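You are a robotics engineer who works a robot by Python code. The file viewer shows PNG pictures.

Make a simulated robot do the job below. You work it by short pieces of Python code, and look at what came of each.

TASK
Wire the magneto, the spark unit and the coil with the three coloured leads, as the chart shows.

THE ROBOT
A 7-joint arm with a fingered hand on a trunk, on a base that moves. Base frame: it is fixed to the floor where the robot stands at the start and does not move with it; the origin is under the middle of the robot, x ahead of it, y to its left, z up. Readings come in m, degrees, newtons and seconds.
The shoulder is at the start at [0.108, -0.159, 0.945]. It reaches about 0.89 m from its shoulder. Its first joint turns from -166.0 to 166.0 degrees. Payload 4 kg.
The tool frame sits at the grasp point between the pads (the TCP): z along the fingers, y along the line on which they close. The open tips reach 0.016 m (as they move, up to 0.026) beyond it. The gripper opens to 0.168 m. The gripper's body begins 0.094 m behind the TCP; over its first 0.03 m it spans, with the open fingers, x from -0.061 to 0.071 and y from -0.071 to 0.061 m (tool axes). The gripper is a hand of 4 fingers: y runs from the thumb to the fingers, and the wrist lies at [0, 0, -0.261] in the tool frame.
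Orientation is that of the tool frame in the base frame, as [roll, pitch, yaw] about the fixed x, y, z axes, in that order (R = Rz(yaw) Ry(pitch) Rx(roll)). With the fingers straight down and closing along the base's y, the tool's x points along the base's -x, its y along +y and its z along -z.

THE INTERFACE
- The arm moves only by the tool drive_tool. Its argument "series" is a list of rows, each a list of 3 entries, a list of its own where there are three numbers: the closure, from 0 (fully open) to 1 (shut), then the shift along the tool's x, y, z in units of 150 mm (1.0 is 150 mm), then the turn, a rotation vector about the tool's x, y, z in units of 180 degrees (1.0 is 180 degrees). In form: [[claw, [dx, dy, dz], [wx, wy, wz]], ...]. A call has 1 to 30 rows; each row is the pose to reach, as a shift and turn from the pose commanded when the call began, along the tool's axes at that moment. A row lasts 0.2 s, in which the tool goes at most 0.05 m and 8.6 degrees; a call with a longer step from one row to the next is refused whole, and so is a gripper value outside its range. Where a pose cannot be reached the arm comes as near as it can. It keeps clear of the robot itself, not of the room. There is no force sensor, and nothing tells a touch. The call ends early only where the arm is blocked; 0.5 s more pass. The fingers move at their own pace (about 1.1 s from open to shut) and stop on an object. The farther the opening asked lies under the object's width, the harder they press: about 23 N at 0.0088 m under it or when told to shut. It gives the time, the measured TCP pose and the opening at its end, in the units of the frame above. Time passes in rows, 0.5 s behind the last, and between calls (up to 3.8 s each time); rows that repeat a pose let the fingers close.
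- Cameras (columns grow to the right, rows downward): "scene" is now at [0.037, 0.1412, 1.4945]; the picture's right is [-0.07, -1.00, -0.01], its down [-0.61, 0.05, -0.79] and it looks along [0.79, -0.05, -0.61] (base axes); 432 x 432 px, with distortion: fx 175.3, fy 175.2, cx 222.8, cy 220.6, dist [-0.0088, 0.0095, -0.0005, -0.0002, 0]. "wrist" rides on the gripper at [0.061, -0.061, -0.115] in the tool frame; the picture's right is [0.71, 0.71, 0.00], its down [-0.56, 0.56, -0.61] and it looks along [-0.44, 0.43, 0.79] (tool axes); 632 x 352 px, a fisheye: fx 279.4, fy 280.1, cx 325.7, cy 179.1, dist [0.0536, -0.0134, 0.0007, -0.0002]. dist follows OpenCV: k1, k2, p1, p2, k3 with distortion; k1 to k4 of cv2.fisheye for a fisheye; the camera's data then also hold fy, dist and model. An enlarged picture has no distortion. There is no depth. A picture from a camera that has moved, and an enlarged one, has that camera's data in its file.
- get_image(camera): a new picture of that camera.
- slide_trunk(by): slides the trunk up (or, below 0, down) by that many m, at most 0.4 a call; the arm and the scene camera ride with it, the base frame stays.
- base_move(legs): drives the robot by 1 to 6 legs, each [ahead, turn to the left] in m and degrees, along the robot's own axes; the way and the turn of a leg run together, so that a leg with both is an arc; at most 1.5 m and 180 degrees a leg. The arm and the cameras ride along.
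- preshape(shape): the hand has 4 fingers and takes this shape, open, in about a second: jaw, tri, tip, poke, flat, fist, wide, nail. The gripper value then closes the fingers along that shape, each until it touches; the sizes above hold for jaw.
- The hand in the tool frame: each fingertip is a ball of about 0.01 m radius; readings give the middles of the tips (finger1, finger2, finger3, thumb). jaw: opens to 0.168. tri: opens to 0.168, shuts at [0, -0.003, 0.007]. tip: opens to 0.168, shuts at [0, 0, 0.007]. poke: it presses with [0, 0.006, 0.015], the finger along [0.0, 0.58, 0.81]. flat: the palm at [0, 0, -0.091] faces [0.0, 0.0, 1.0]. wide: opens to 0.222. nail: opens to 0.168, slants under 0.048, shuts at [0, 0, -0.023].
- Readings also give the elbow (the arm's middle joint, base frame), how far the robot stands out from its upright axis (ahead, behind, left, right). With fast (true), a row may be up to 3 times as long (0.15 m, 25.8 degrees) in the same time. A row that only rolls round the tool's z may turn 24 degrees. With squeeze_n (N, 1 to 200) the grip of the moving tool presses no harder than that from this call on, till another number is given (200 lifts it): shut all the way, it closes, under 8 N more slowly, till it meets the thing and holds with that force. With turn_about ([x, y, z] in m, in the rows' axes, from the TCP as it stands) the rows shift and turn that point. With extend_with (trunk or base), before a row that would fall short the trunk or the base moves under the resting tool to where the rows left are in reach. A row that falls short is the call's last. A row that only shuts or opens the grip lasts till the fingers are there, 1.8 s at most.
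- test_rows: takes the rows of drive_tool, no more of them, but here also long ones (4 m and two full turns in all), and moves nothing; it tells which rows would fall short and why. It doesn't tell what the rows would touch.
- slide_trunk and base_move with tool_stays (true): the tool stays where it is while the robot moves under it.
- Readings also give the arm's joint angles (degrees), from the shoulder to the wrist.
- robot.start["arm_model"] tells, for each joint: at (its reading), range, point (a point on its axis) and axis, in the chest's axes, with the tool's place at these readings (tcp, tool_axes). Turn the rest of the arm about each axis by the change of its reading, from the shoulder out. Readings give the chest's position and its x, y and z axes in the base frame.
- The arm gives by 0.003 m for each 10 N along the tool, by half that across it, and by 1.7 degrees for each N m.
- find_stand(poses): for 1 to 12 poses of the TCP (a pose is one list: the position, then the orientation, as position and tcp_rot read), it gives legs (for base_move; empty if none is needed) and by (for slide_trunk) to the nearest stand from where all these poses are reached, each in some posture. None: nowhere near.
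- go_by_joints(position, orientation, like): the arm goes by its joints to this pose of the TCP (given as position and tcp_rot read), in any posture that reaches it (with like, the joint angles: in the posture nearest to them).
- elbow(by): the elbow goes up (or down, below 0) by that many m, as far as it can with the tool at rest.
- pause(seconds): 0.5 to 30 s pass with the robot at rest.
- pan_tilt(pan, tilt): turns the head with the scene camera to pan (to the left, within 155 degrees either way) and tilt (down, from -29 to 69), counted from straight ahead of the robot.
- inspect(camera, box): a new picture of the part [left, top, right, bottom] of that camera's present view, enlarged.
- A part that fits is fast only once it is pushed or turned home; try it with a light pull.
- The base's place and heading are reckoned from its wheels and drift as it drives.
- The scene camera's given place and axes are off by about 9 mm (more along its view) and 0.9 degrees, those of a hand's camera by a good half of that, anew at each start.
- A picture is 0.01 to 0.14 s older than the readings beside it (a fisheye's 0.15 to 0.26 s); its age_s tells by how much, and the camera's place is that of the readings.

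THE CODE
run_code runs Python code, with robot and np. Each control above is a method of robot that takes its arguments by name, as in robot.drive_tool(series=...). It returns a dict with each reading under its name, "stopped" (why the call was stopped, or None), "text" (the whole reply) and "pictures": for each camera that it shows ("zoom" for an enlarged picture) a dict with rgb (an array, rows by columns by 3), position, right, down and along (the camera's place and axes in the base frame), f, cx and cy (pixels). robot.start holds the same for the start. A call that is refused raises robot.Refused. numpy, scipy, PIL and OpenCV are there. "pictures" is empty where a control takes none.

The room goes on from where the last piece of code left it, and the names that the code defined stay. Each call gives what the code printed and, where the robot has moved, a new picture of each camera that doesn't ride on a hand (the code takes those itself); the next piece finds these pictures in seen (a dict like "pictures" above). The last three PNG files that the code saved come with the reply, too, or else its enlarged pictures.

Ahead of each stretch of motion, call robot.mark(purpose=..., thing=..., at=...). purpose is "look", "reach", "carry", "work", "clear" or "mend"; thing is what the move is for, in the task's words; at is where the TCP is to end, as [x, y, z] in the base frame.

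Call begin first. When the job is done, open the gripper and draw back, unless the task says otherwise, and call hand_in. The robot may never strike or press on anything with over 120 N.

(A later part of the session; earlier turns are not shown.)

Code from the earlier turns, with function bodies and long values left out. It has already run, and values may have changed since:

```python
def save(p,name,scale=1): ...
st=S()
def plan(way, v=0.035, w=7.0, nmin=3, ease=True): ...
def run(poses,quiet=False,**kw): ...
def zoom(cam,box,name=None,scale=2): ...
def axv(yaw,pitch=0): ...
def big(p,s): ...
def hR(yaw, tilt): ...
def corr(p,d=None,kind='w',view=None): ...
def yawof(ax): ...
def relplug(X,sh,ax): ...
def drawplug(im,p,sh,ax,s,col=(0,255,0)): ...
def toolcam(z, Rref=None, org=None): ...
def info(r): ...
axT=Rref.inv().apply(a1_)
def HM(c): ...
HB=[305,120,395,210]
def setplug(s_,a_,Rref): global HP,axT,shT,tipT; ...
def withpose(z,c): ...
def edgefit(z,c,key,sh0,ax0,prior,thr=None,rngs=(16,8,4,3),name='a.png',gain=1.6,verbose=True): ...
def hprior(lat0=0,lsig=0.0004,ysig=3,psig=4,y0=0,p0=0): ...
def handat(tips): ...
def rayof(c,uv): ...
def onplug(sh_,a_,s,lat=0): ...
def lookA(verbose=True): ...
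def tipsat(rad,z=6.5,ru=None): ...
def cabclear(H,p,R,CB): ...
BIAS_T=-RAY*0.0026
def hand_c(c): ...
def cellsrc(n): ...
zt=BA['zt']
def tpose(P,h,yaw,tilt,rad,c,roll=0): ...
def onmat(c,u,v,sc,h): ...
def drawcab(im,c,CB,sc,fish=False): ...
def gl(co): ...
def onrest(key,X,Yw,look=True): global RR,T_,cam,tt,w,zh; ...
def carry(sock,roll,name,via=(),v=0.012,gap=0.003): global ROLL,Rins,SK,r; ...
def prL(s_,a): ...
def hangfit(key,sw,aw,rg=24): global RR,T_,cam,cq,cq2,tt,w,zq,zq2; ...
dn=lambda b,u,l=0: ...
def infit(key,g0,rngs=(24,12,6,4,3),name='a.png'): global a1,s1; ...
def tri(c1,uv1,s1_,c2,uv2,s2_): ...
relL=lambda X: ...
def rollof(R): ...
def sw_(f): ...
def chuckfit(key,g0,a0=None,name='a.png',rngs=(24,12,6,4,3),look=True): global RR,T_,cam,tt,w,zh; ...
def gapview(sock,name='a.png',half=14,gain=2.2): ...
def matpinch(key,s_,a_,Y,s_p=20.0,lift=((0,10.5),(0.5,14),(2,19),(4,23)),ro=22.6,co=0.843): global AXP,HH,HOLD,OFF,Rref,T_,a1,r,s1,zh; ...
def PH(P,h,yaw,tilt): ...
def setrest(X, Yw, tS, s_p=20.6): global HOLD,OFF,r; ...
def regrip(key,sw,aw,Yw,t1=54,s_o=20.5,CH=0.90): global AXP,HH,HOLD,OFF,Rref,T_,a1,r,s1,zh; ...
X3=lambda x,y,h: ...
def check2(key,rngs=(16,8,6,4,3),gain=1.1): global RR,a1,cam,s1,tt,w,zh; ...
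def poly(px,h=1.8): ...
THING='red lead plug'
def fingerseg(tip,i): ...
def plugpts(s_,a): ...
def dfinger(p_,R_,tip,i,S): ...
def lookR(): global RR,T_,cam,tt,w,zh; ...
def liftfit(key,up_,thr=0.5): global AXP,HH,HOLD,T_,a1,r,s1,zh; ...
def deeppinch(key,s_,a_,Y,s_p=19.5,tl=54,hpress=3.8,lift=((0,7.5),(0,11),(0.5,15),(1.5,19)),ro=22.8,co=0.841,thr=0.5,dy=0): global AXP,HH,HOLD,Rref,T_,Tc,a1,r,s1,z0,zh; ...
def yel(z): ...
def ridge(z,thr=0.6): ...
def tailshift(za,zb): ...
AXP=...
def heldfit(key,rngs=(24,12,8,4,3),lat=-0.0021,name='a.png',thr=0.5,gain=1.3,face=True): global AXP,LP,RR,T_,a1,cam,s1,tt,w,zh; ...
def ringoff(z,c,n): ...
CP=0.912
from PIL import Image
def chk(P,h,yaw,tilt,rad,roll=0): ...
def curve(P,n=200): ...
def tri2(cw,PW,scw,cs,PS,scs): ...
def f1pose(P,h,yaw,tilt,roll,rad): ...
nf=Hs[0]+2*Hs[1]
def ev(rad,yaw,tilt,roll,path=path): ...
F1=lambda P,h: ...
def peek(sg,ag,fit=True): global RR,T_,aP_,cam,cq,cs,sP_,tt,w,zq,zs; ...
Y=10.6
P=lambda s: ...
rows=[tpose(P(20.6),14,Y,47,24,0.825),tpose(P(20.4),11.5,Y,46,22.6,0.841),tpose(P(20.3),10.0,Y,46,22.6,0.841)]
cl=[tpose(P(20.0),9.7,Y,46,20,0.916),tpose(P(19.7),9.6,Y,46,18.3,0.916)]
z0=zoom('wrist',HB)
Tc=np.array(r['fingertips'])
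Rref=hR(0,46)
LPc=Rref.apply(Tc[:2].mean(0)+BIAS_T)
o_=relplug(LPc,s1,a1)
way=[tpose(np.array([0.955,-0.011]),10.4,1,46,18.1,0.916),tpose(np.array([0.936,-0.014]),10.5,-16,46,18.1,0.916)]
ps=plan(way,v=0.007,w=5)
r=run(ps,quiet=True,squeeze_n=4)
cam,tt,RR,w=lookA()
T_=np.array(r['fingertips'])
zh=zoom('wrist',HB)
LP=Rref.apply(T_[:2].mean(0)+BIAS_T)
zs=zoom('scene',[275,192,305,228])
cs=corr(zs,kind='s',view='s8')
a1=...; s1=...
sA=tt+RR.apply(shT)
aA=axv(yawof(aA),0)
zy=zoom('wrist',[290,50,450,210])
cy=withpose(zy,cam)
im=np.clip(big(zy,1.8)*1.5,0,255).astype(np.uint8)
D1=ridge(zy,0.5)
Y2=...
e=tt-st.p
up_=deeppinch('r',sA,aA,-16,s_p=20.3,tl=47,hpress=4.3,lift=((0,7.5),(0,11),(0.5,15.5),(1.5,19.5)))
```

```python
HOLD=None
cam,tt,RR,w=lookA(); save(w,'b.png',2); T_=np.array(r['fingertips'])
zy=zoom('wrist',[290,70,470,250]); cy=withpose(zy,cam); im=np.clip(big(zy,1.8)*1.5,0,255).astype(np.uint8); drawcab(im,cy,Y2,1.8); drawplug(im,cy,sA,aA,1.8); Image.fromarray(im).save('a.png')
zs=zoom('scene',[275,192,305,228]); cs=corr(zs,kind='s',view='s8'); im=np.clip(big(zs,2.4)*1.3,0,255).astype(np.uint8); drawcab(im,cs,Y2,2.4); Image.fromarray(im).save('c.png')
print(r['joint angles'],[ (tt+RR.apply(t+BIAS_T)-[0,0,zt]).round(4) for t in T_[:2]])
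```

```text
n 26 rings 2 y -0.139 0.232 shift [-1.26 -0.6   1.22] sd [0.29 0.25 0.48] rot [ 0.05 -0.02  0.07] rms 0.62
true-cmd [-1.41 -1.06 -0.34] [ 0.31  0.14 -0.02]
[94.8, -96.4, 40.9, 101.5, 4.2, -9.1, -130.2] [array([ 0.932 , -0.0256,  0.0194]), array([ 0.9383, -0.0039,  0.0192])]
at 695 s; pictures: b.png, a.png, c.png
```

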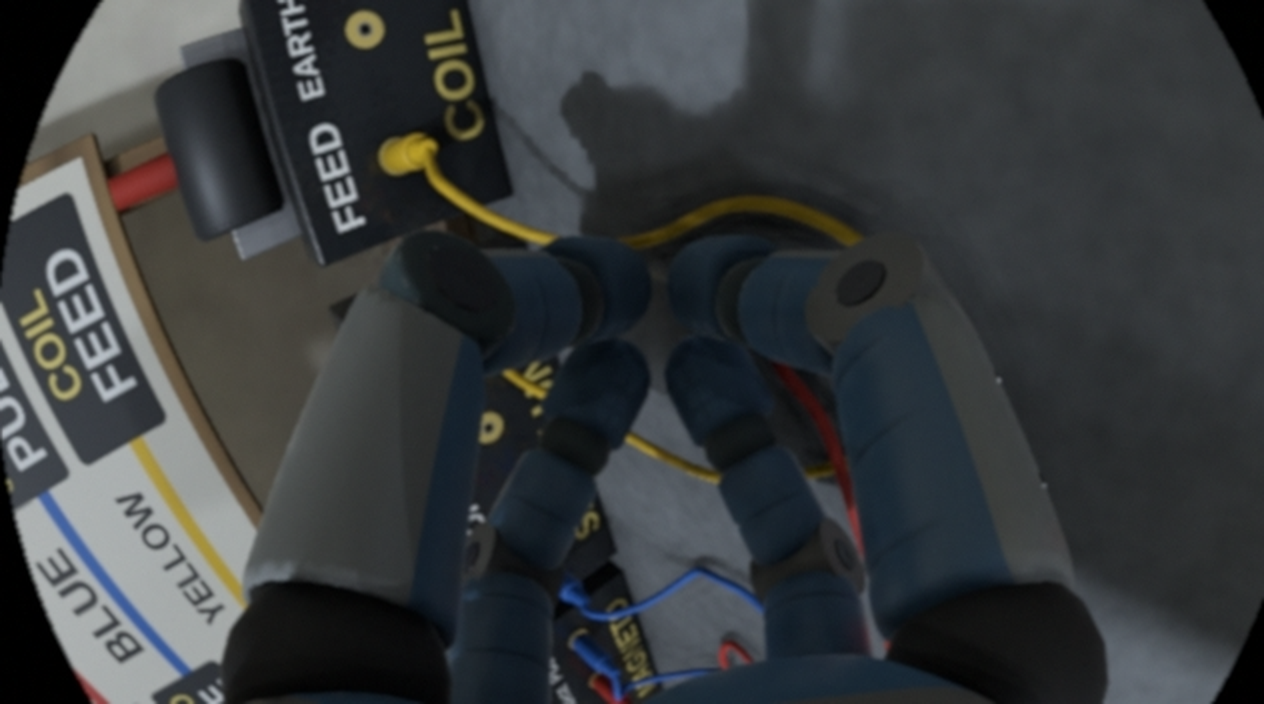

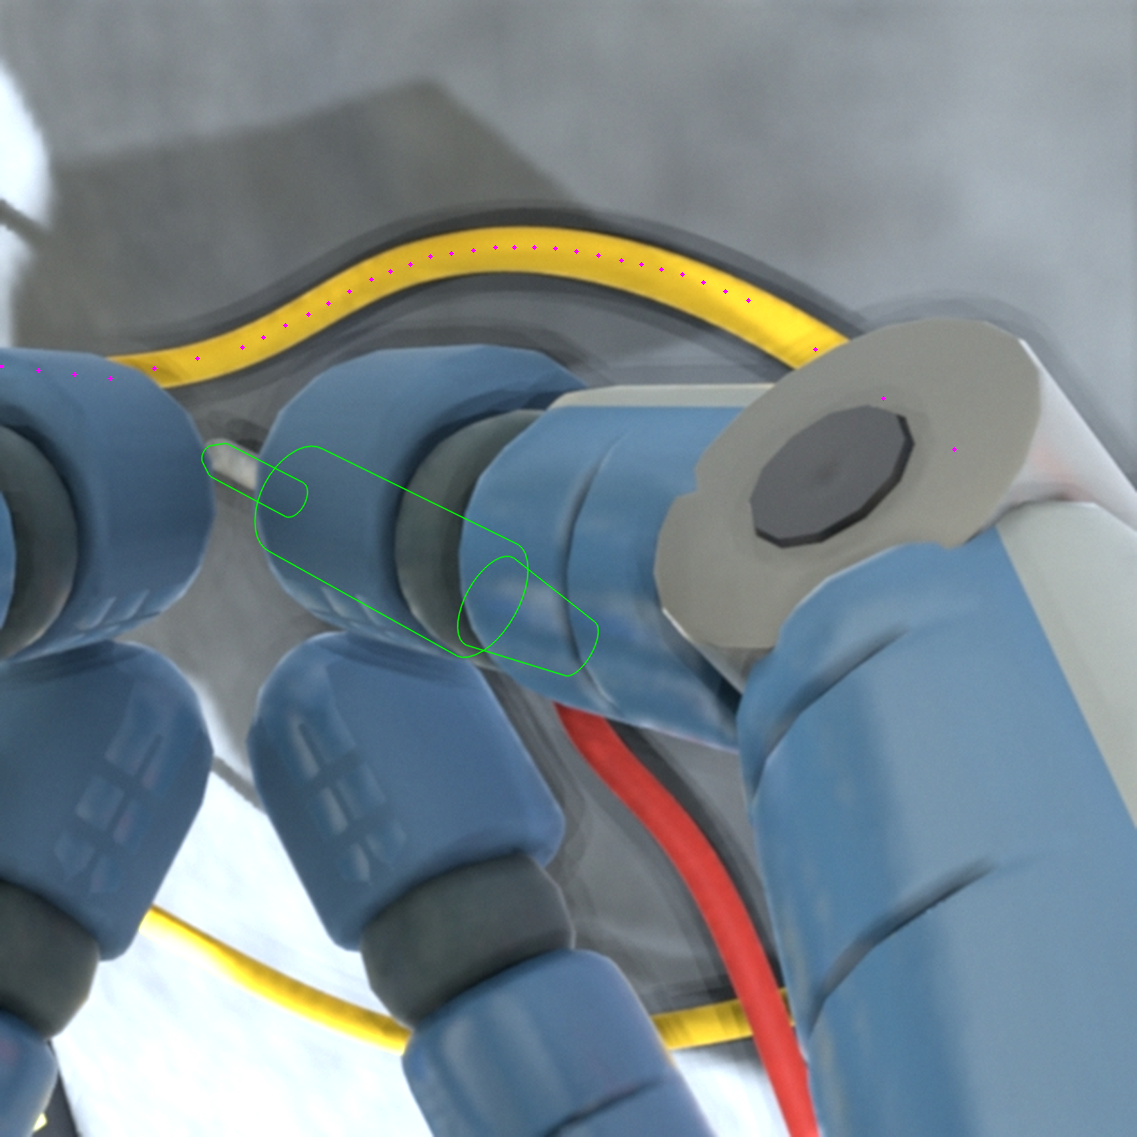

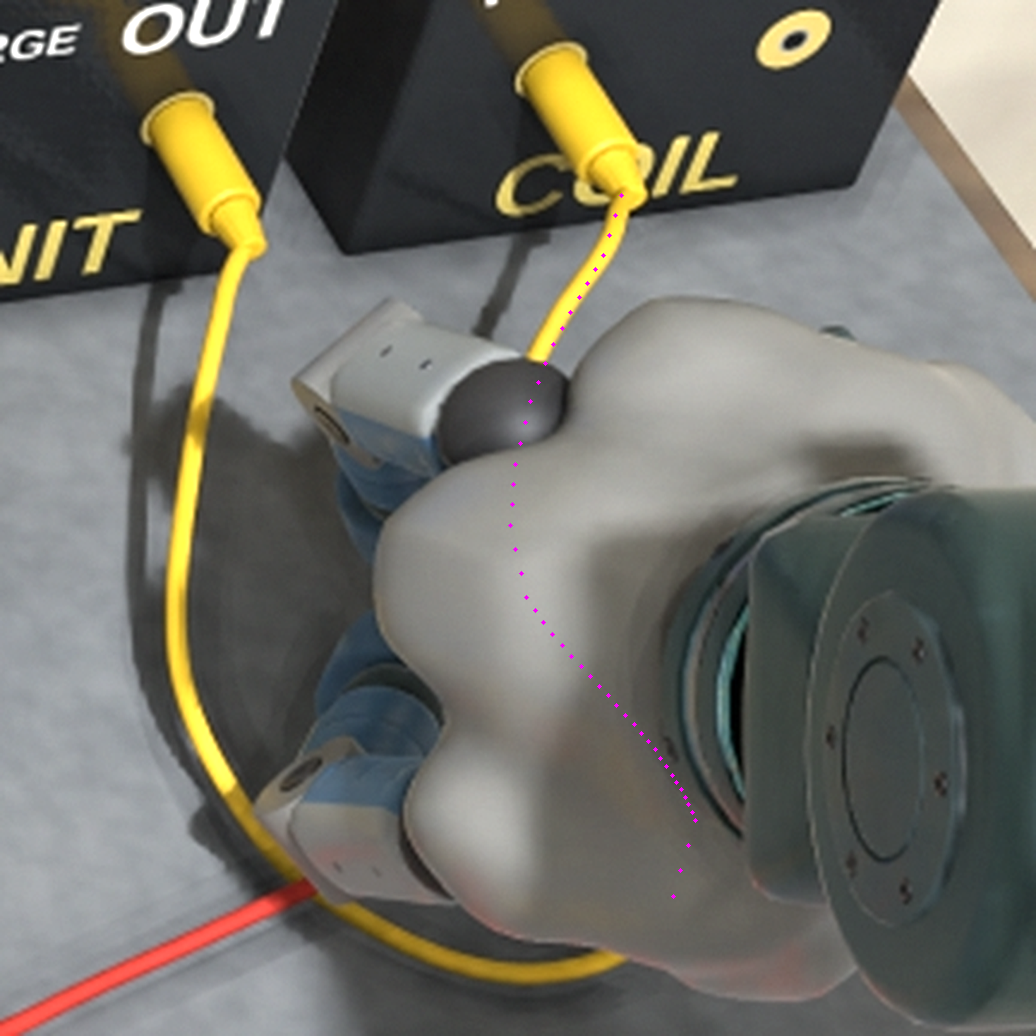

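```python
RSn=np.array([onmat(cy,u,v,1.8,h) for u,v,h in ((580,720,5),(660,810,4.5),(720,910,5),(755,1010,5.4),(790,1120,5))]); print(RSn.round(4))
Y1l=np.array([onmat(cy,u,v,1.8,h) for u,v,h in ((400,1037,7),(670,1030,2),(760,1012,1.8))]); print(Y1l.round(4))
Yb=np.array([onmat(cs,u,v,2.4,2) for u,v in ((235,795),(300,875),(400,940),(520,972),(620,958))]); print(Yb.round(4))
OFF=np.zeros(3)
for tl in (54,47,42,37,32):
    p,R,c=tpose(onplug(sA,aA,20.3),10,-16,tl,17.5,CP); H=handat(tipsat(17.5)+BIAS_T); W=R.apply(H[:,:3])+p
    print(tl,'f2 link under',((W[nf+15:2*nf,2]-H[nf+15:2*nf,3]-zt)*1e3)[::-2].round(1),'knuckles',(W[15,:2]).round(3),(W[nf+15,:2]).round(3),'strand',cabclear(H,p,R,RSn),'loop',cabclear(H,p,R,Yb),'y2',cabclear(H,p,R,Y2))
```

```text
[[ 0.9237 -0.0027  0.8082]
 [ 0.916   0.005   0.8077]
 [ 0.9099  0.0136  0.8082]
 [ 0.9066  0.0234  0.8086]
 [ 0.9038  0.0355  0.8082]]
[[0.9542 0.0479 0.8102]
 [0.9188 0.0337 0.8052]
 [0.9084 0.0268 0.805 ]]
[[ 0.9289  0.031   0.8052]
 [ 0.9091  0.0273  0.8052]
 [ 0.8917  0.0163  0.8052]
 [ 0.8808 -0.0011  0.8052]
 [ 0.8802 -0.0195  0.8052]]
54 f2 link under [0.  0.9 1.8 2.6 3.5 4.4] knuckles [ 0.873 -0.038] [0.896 0.039] strand -3.1 loop -0.2 y2 -4.5
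47 f2 link under [-0.   2.   4.1  6.2  8.3 10.3] knuckles [ 0.874 -0.038] [0.897 0.038] strand 1.6 loop 4.2 y2 -0.5
42 f2 link under [-0.1  2.8  5.7  8.6 11.6 14.5] knuckles [ 0.875 -0.039] [0.899 0.038] strand 2.3 loop 7.0 y2 2.1
37 f2 link under [-0.1  3.6  7.3 11.  14.8 18.5] knuckles [ 0.877 -0.039] [0.9   0.038] strand 2.9 loop 9.7 y2 4.3
32 f2 link under [-0.2  4.3  8.8 13.4 17.9 22.4] knuckles [ 0.879 -0.04 ] [0.902 0.037] strand 3.6 loop 11.9 y2 2.5
at 695 s; pictures: none, as the robot has not moved
```

```python
sA=sA+np.array([-0.0003,-0.0004,0]); OFF=np.array([-0.0014,-0.0010,0.0004]); Y=-16; tl=42; P=lambda s:onplug(sA,aA,s)
robot.mark(purpose='mend',thing=THING,at=list(tpose(P(20.3),8,Y,tl,18.3,CP)[0]))
rows=[tpose(P(21.3),19,Y,45,21,0.838),tpose(P(21.3),15,Y,43,22.8,0.838),tpose(P(21.3),11,Y,tl,22.8,0.838),tpose(P(21.3),8,Y,tl,22.8,0.838),tpose(P(21.3),6.3,Y,tl,22.8,0.838)]
r=run(rows,quiet=True,squeeze_n=200); info(r)
cl=[tpose(P(20.9),5.6,Y,tl,20,0.905),tpose(P(20.3),4.4,Y,tl,18.3,0.905)]
r=run(cl,quiet=True,squeeze_n=4); info(r); z0=zoom('wrist',HB); Tc=np.array(r['fingertips'])
Rref=hR(0,tl); LPc=Rref.apply(Tc[:2].mean(0)+BIAS_T)
s1,a1=edgefit(z0,toolcam(z0,Rref),'r',LPc+np.array([20.3,0,-4.4])*1e-3,axv(0,0),hprior(LPc[1]-0.0004,0.0004,3,1,0,0),name='b.png',rngs=(30,16,8,4,3),gain=1.4,thr=0.5)
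print('at closing s,lat,o',relplug(LPc,s1,a1).round(1))
```

```text
696.3 err [-0.7 -0.7  5.2] rot [-0.1 -0.2 -0.1] w 0.0277 h [10.3  9.7 31.1 30.7] [[21.5, 0.3, 5.9], [0.4, 21.6, 6.5], [-22.8, 0.1, 6.4], [0.3, -23.4, 7.2]]
697.3 err [-0.7 -1.2  6.7] rot [-0.2 -0.5 -0.1] w 0.0169 h [ 9.3 10.7 25.9 25.6] [[17.4, 0.2, 6.5], [-0.2, 16.4, 5.5], [-16.7, 0.3, 6.0], [-0.4, -16.9, 7.1]]
sh [ 13.34  -1.4  -16.  ] yaw,pitch [ 1.3 -0.4] sd [0.25 0.23 0.26 0.49 0.6 ] n 53 rms 0.049 tip [ 26.74  -1.1  -16.09] s23 [ -9.65  -1.91 -15.85]
at closing s,lat,o [19.5  0.1  5.3]
at 697 s; pictures: scene, b.png
```

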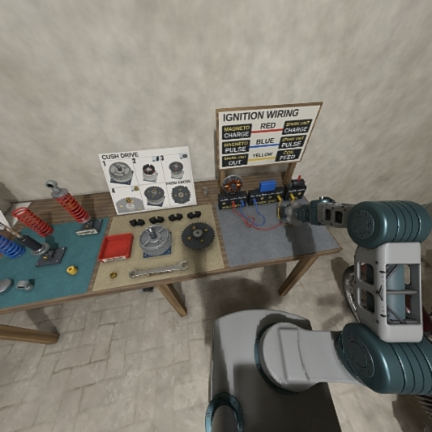

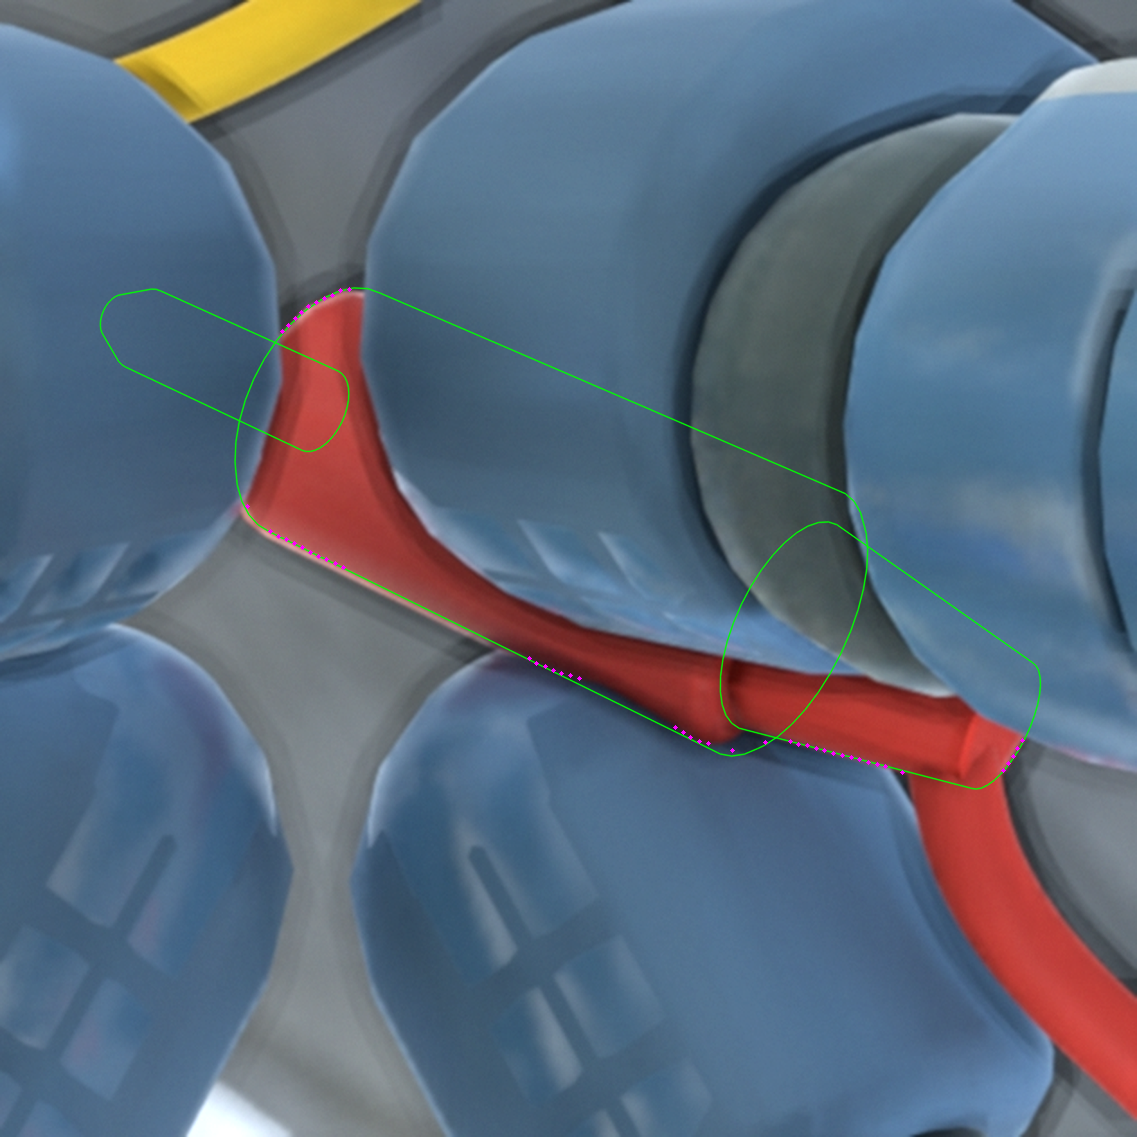

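```python
cL=0.914
up_=[tpose(P(20.3+b),h,Y,tl,18.0,cL) for b,h in ((0,6),(0,8),(0,10),(0,12),(0.3,14.5),(0.8,17))]
robot.mark(purpose='carry',thing=THING,at=list(up_[-1][0]))
r=run(up_,quiet=True,squeeze_n=4); info(r); zh=zoom('wrist',HB); save(zh,'a.png',1.8); print(tailshift(z0,zh))
```

```text
699.0 err [-2.6 -0.4  0.1] rot [-0.1 -0.  -0.1] w 0.0138 h [16.8 16.7 31.7 30.5] [[15.7, -0.1, 5.6], [-0.3, 15.9, 5.6], [-17.5, -0.3, 6.7], [-0.6, -15.2, 7.1]]
(np.int64(30), np.int64(-22), 0.181)
at 699 s; pictures: scene, a.png
```

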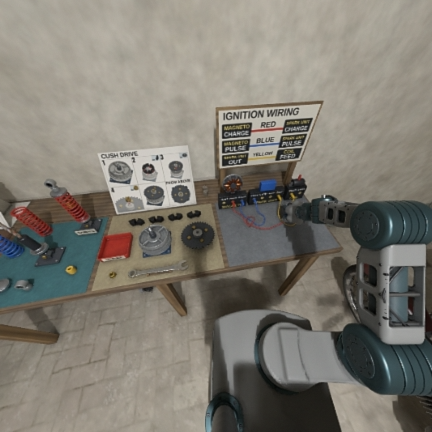

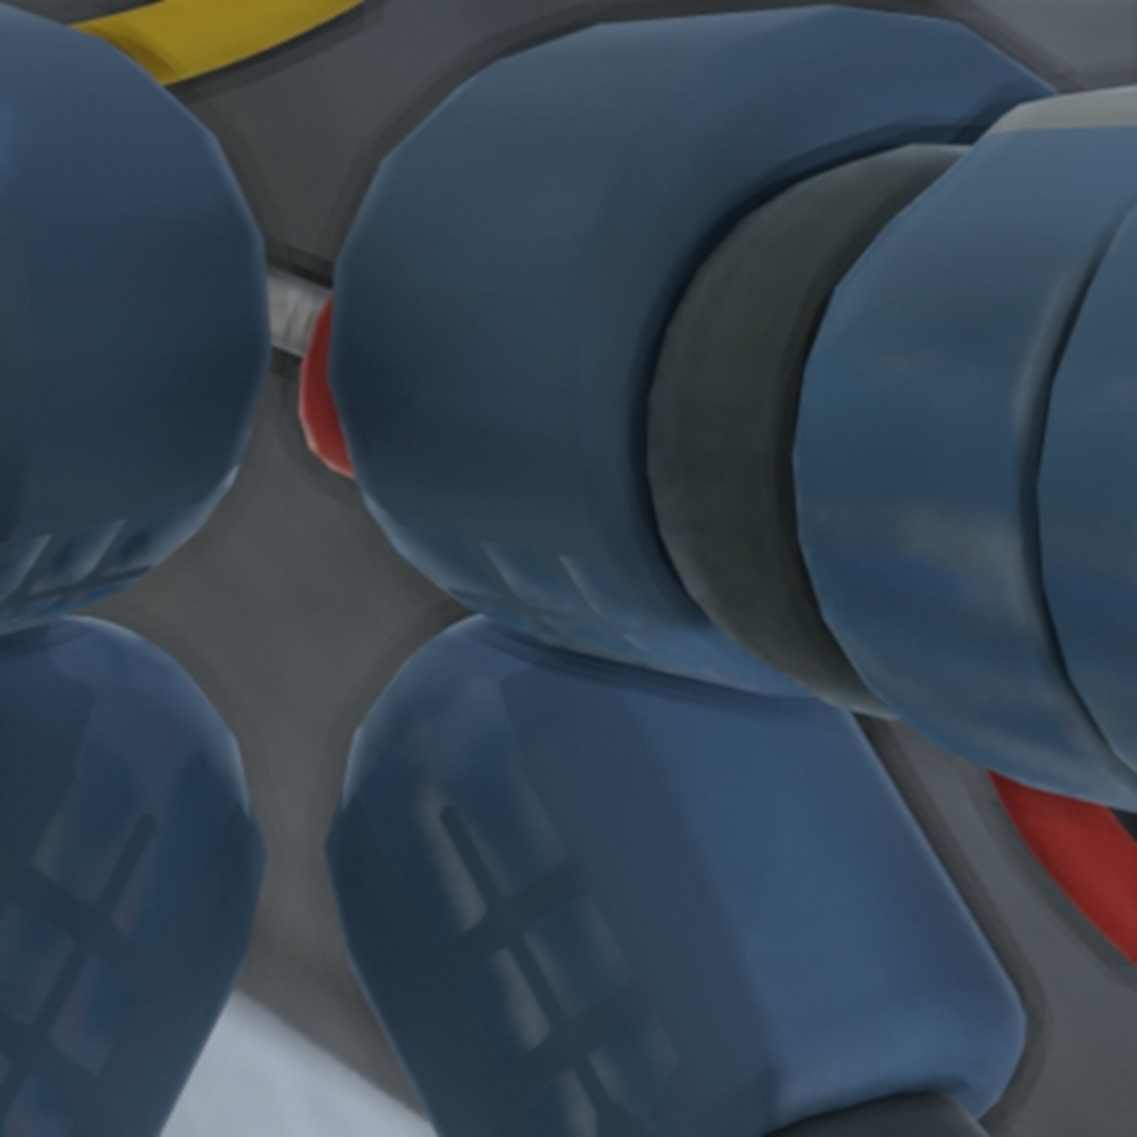

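```python
OFF=np.array([-0.0016,-0.0008,0.0008])
robot.mark(purpose='mend',thing=THING,at=list(tpose(np.array([0.928,-0.0125]),10.4,-36,51,18.1,0.916)[0]))
rows=[tpose(P(21),17,Y,43,21,0.838),tpose(P(21),13.5,Y,45,22.8,0.838),tpose(P(20.6),11,Y,46,22.8,0.838),tpose(P(20.5),10.0,Y,46,22.8,0.838)]
r=run(rows,quiet=True,squeeze_n=200); info(r)
cl=[tpose(P(20.2),9.7,Y,46,20,0.914),tpose(P(20),9.7,Y,46,18.3,0.914)]
way=[tpose(np.array([0.930,-0.0125]),10.2,-25,48.5,18.0,0.914),tpose(np.array([0.928,-0.0125]),10.3,-36,51,18.0,0.914)]
r=run(cl,quiet=True,squeeze_n=3); info(r)
r=run(plan(way,v=0.005,w=5),quiet=True); info(r)
cam,tt,RR,w=lookA(); save(w,'b.png',2); T_=np.array(r['fingertips']); zh=zoom('wrist',HB); Rref=hR(0,51); LP=Rref.apply(T_[:2].mean(0)+BIAS_T)
zs=zoom('scene',[275,192,305,228]); cs=corr(zs,kind='s',view='s8'); im=np.clip(big(zs,2.4)*1.3,0,255).astype(np.uint8); drawcab(im,cs,Y2,2.4); Image.fromarray(im).save('c.png')
s1,a1=edgefit(zh,toolcam(zh,Rref),'r',LP+np.array([20.3,0,-4.8])*1e-3,axv(0,0),hprior(LP[1]-0.0004,0.0004,4,1,0,0),name='a.png',rngs=(30,16,8,4,3),gain=1.4,thr=0.5); print('s,lat,o',relplug(LP,s1,a1).round(1))
setplug(s1,a1,Rref); sA=tt+RR.apply(shT); aA=RR.apply(axT); print(sA,yawof(aA),(sA[2]-zt)*1e3); aA=axv(yawof(aA),0)
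```

```text
700.2 err [-1.8 -2.   2.6] rot [ 0.  -0.  -0.1] w 0.0274 h [10.6 10.5 33.1 33.5] [[21.6, 0.3, 6.6], [0.1, 23.3, 5.6], [-23.3, 0.0, 7.3], [0.0, -23.5, 6.9]]
701.0 err [-0.3 -0.9  1. ] rot [ 0.2  0.  -0. ] w 0.0199 h [ 8.7  9.2 26.3 27.5] [[17.7, 0.2, 6.2], [0.1, 17.6, 5.7], [-13.8, -0.6, 4.5], [-0.5, -16.0, 4.3]]
702.8 err [-0.5 -0.8 -0.6] rot [ 0.1 -0.4  0. ] w 0.018 h [ 8.2  8.1 25.5 27. ] [[16.7, 0.4, 5.9], [0.1, 17.6, 5.7], [-13.1, -0.2, 5.3], [-1.1, -15.4, 5.5]]
n 30 rings 1 y -0.139 0.134 shift [0.47 1.19 0.33] sd [0.2  0.52 0.55] rot [ 0.13 -0.09 -0.04] rms 0.84
true-cmd [-0.31 -1.    0.62] [ 0.19 -0.4  -0.05]
sh [ 15.45  -0.11 -16.86] yaw,pitch [3.5 0.9] sd [0.32 0.26 0.24 0.39 0.43] n 89 rms 0.048 tip [ 28.82   0.72 -16.66] s23 [ -7.5   -1.53 -17.22]
s,lat,o [20.1  0.3  5.2]
[ 0.9463 -0.0232  0.809 ] -32.511676633227594 5.780121997561505
at 703 s; pictures: scene, b.png, c.png, a.png
```

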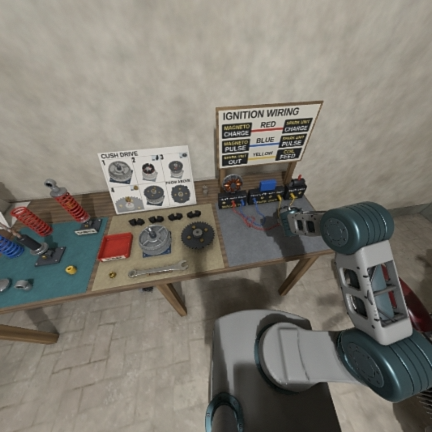

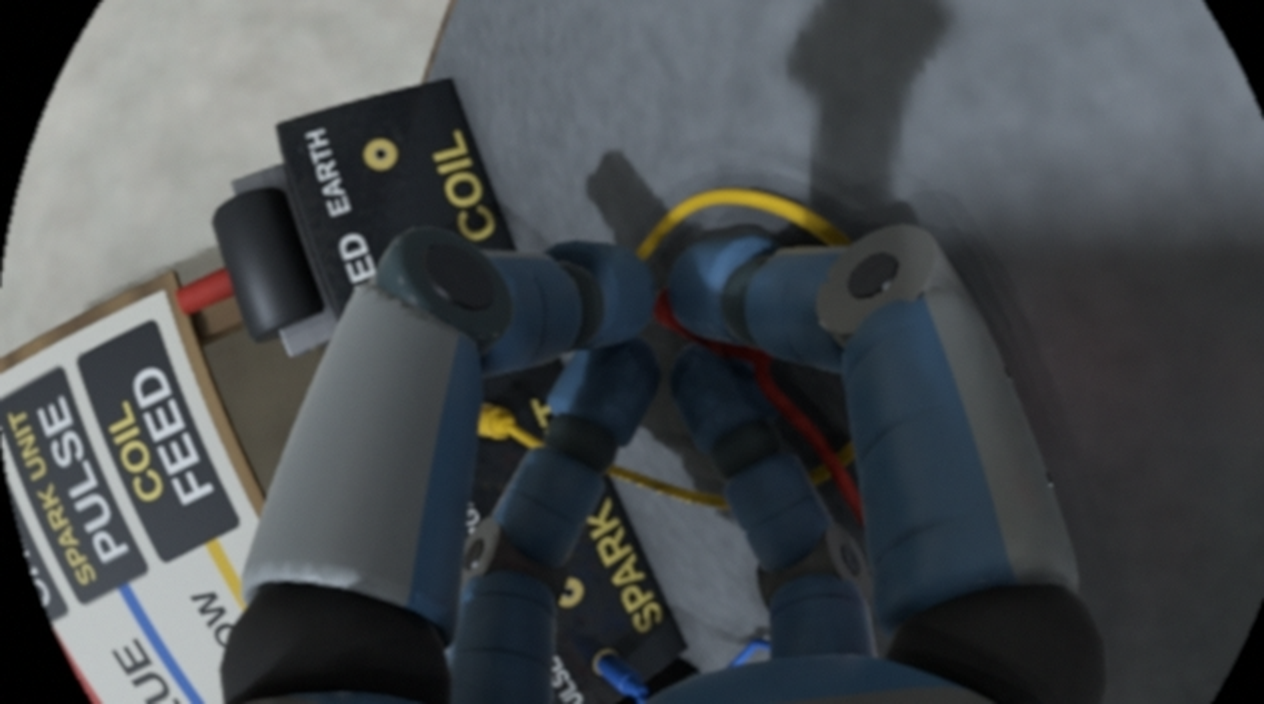

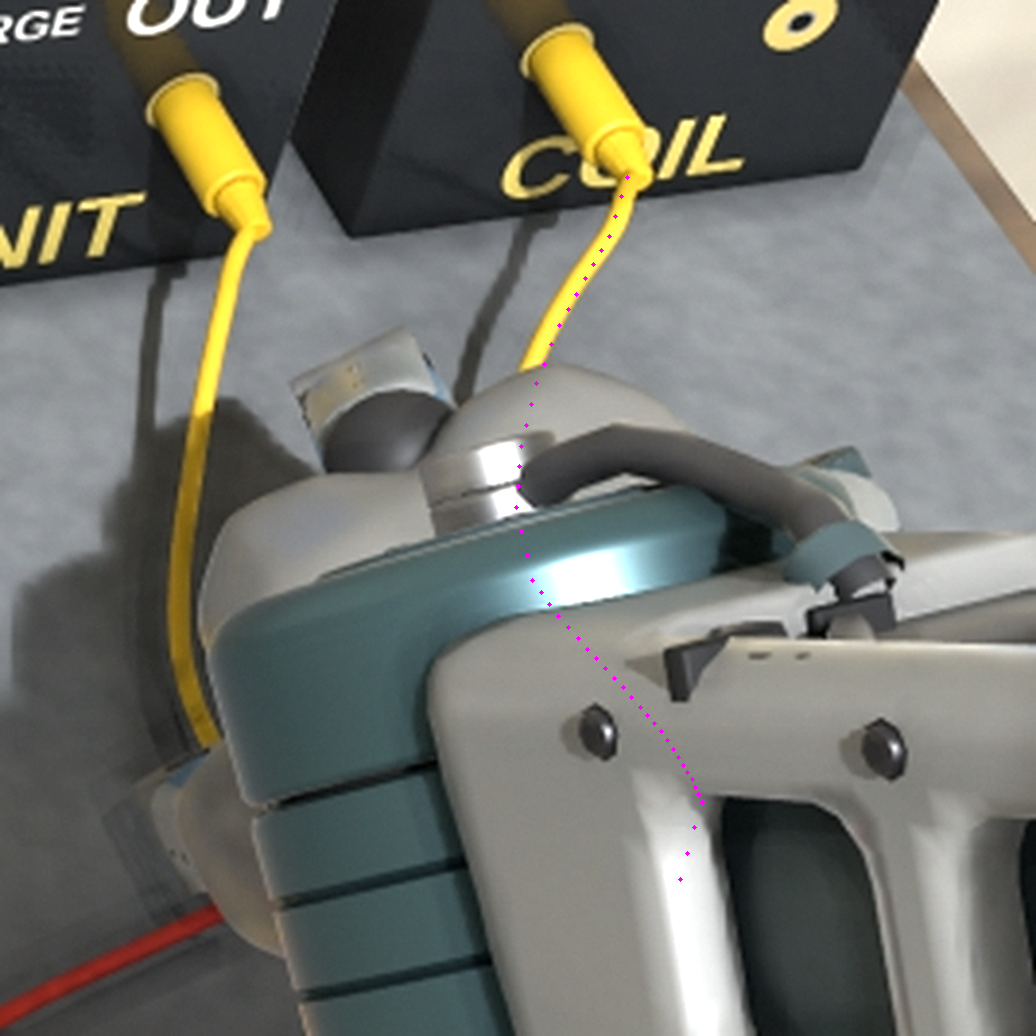

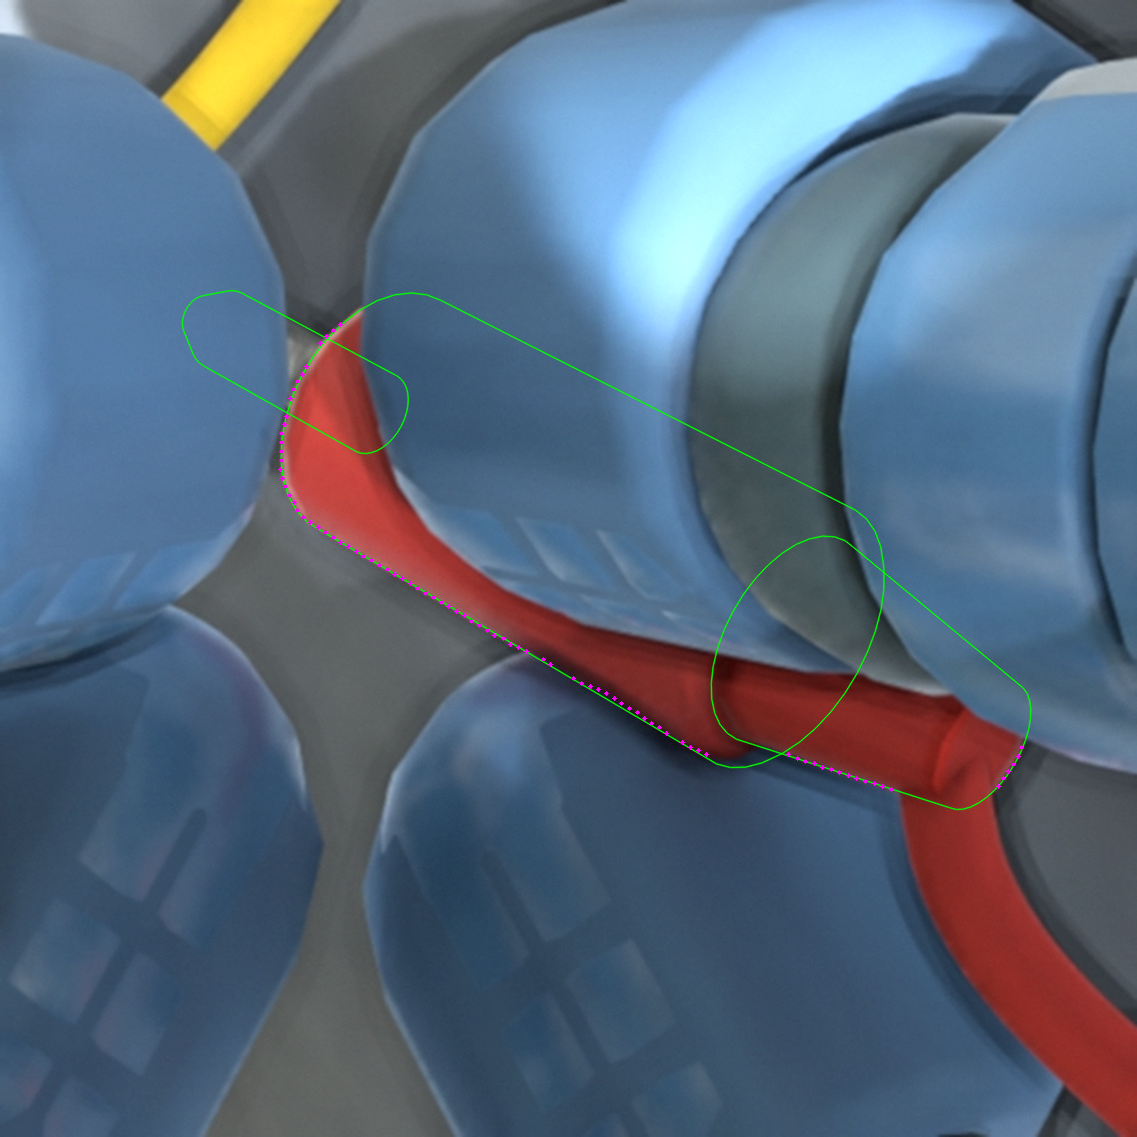

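```python
CP=0.888; e=tt-st.p; OFF=np.array([e[0]-0.0004,e[1],0.0])
up_=deeppinch('r',sA,aA,-33,s_p=20.3,tl=52.5,hpress=3.9,lift=((0,7.5),(0,11),(0.5,15.5),(1.0,19.5)))
robot.mark(purpose='carry',thing=THING,at=list(up_[-1][0]))
r=run(up_,quiet=True); info(r); zh=zoom('wrist',HB); save(zh,'a.png',1.8); print(tailshift(z0,zh))
```

```text
(np.float64(88.1), 'sp', 0)
704.2 err [-1.2 -1.2  2.9] rot [ 0.  -0.1 -0.2] w 0.026 h [ 9.1  9.3 34.3 33.5] [[21.5, 0.5, 5.8], [0.3, 21.5, 5.8], [-23.3, -0.3, 6.6], [0.3, -22.8, 6.8]]
704.8 err [-3.  -2.2  5.8] rot [-0.  -0.2 -0.2] w 0.0253 h [10.2  9.8 29.9 29.7] [[17.8, -0.1, 3.7], [-0.2, 18.2, 4.1], [-17.2, -0.5, 4.1], [-0.4, -17.6, 4.7]]
sh [ 14.54  -0.03 -16.77] yaw,pitch [ 3.9 -0.8] sd [0.31 0.25 0.22 0.36 0.37] n 86 rms 0.034 tip [ 27.9    0.87 -16.96] s23 [ -8.41  -1.59 -16.44]
at closing s,lat,o [20.7  0.1  5.9]
706.3 err [-0.9 -1.4 -0.5] rot [ 0.   0.  -0.1] w 0.0233 h [18.4 17.9 37.8 38.7] [[18.7, -0.1, 4.8], [-0.6, 19.7, 5.1], [-14.9, -0.4, 4.1], [0.0, -17.0, 4.1]]
(np.int64(-4), np.int64(-5), 0.978)
at 706 s; pictures: scene, b.png, a.png
```

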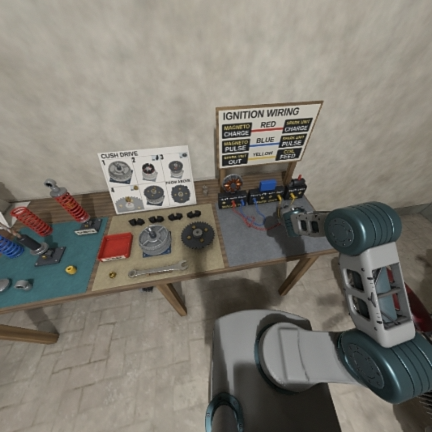

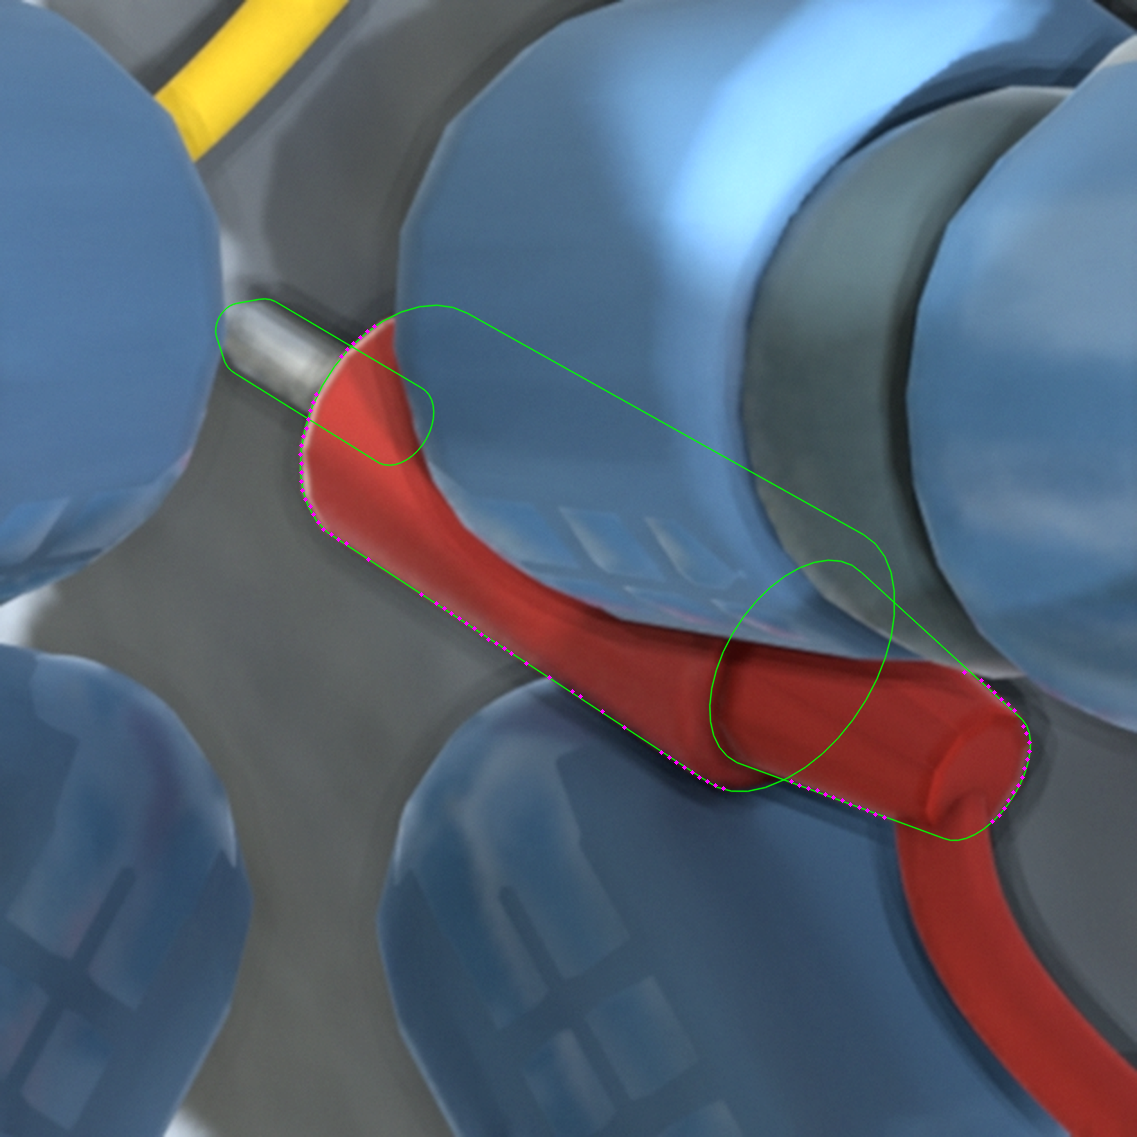

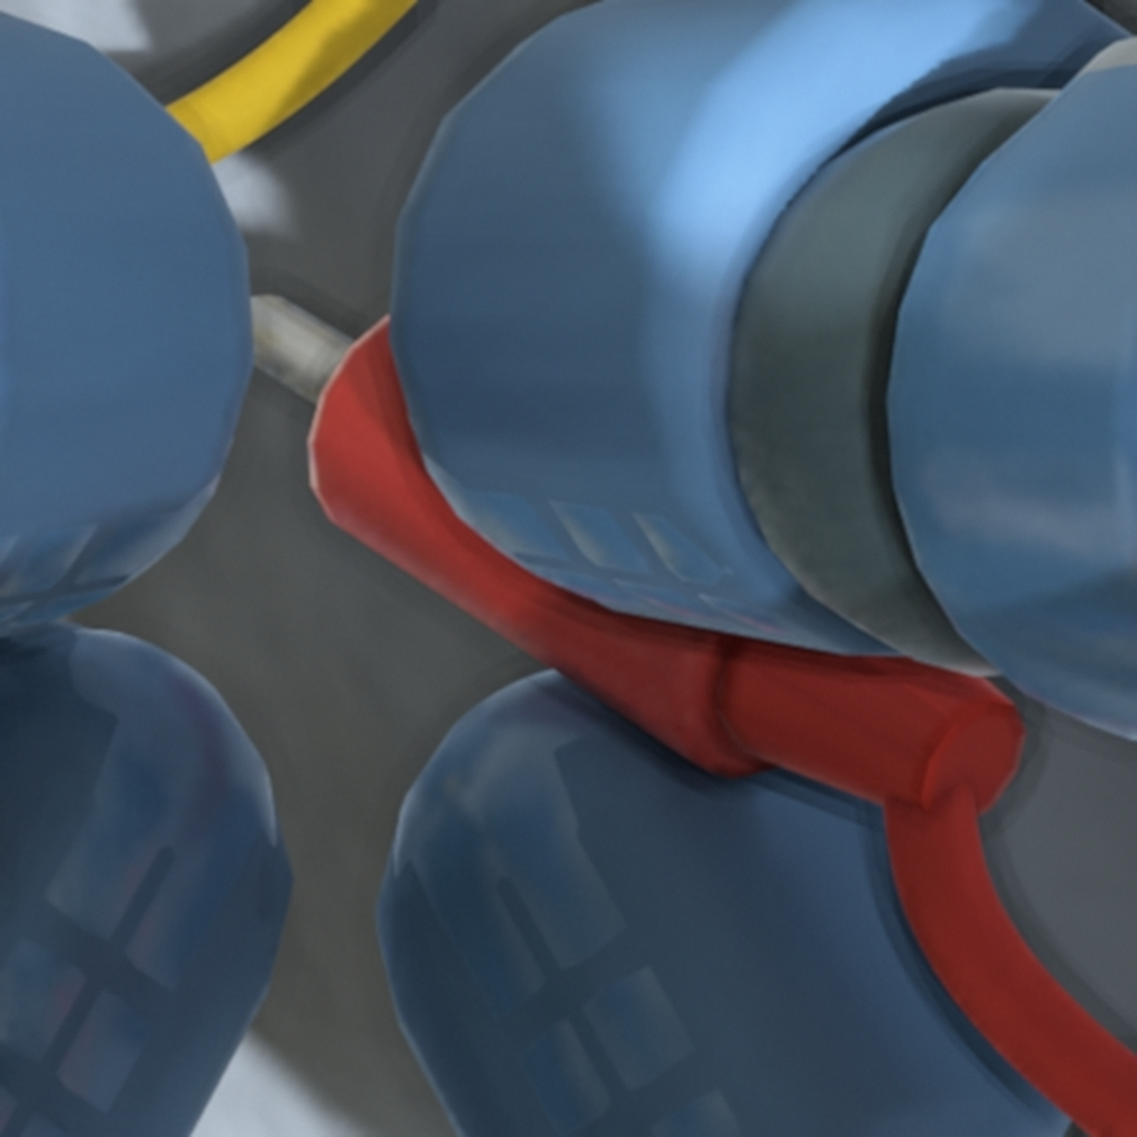

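```python
heldfit('r',rngs=(20,12,8,4,3),lat=LPc[1]-0.0003 if False else -0.0021); HH=handat(T_+BIAS_T); HOLD=np.vstack([HH,HP])
zy=zoom('wrist',[290,50,450,210]); cy=withpose(zy,cam); im=np.clip(big(zy,1.8)*1.3,0,255).astype(np.uint8); drawcab(im,cy,Y2,1.8); Image.fromarray(im).save('b.png')
print((tt+RR.apply(AXP)).round(4), yawof(RR.apply(axT)))
```

```text
n 34 rings 2 y -0.139 0.147 shift [ 0.76  0.32 -0.67] sd [0.2  0.46 0.51] rot [ 0.12 -0.13  0.01] rms 0.71
true-cmd [-0.09 -1.5  -0.91] [ 0.17  0.04 -0.11]
sh [ 14.61  -0.15 -17.35] yaw,pitch [ 4.8 -2.2] sd [0.27 0.22 0.19 0.32 0.32] n 70 rms 0.029 tip [ 27.95   0.96 -17.87] s23 [ -8.29  -2.05 -16.47]
s,lat,o [20.5  0.8  5.2] h21 14.8 hsh 14.0 ball h [np.float64(19.4), np.float64(19.0)]
[ 0.927  -0.0114  0.818 ] -28.348472945511165
at 706 s; pictures: a.png, b.png
```

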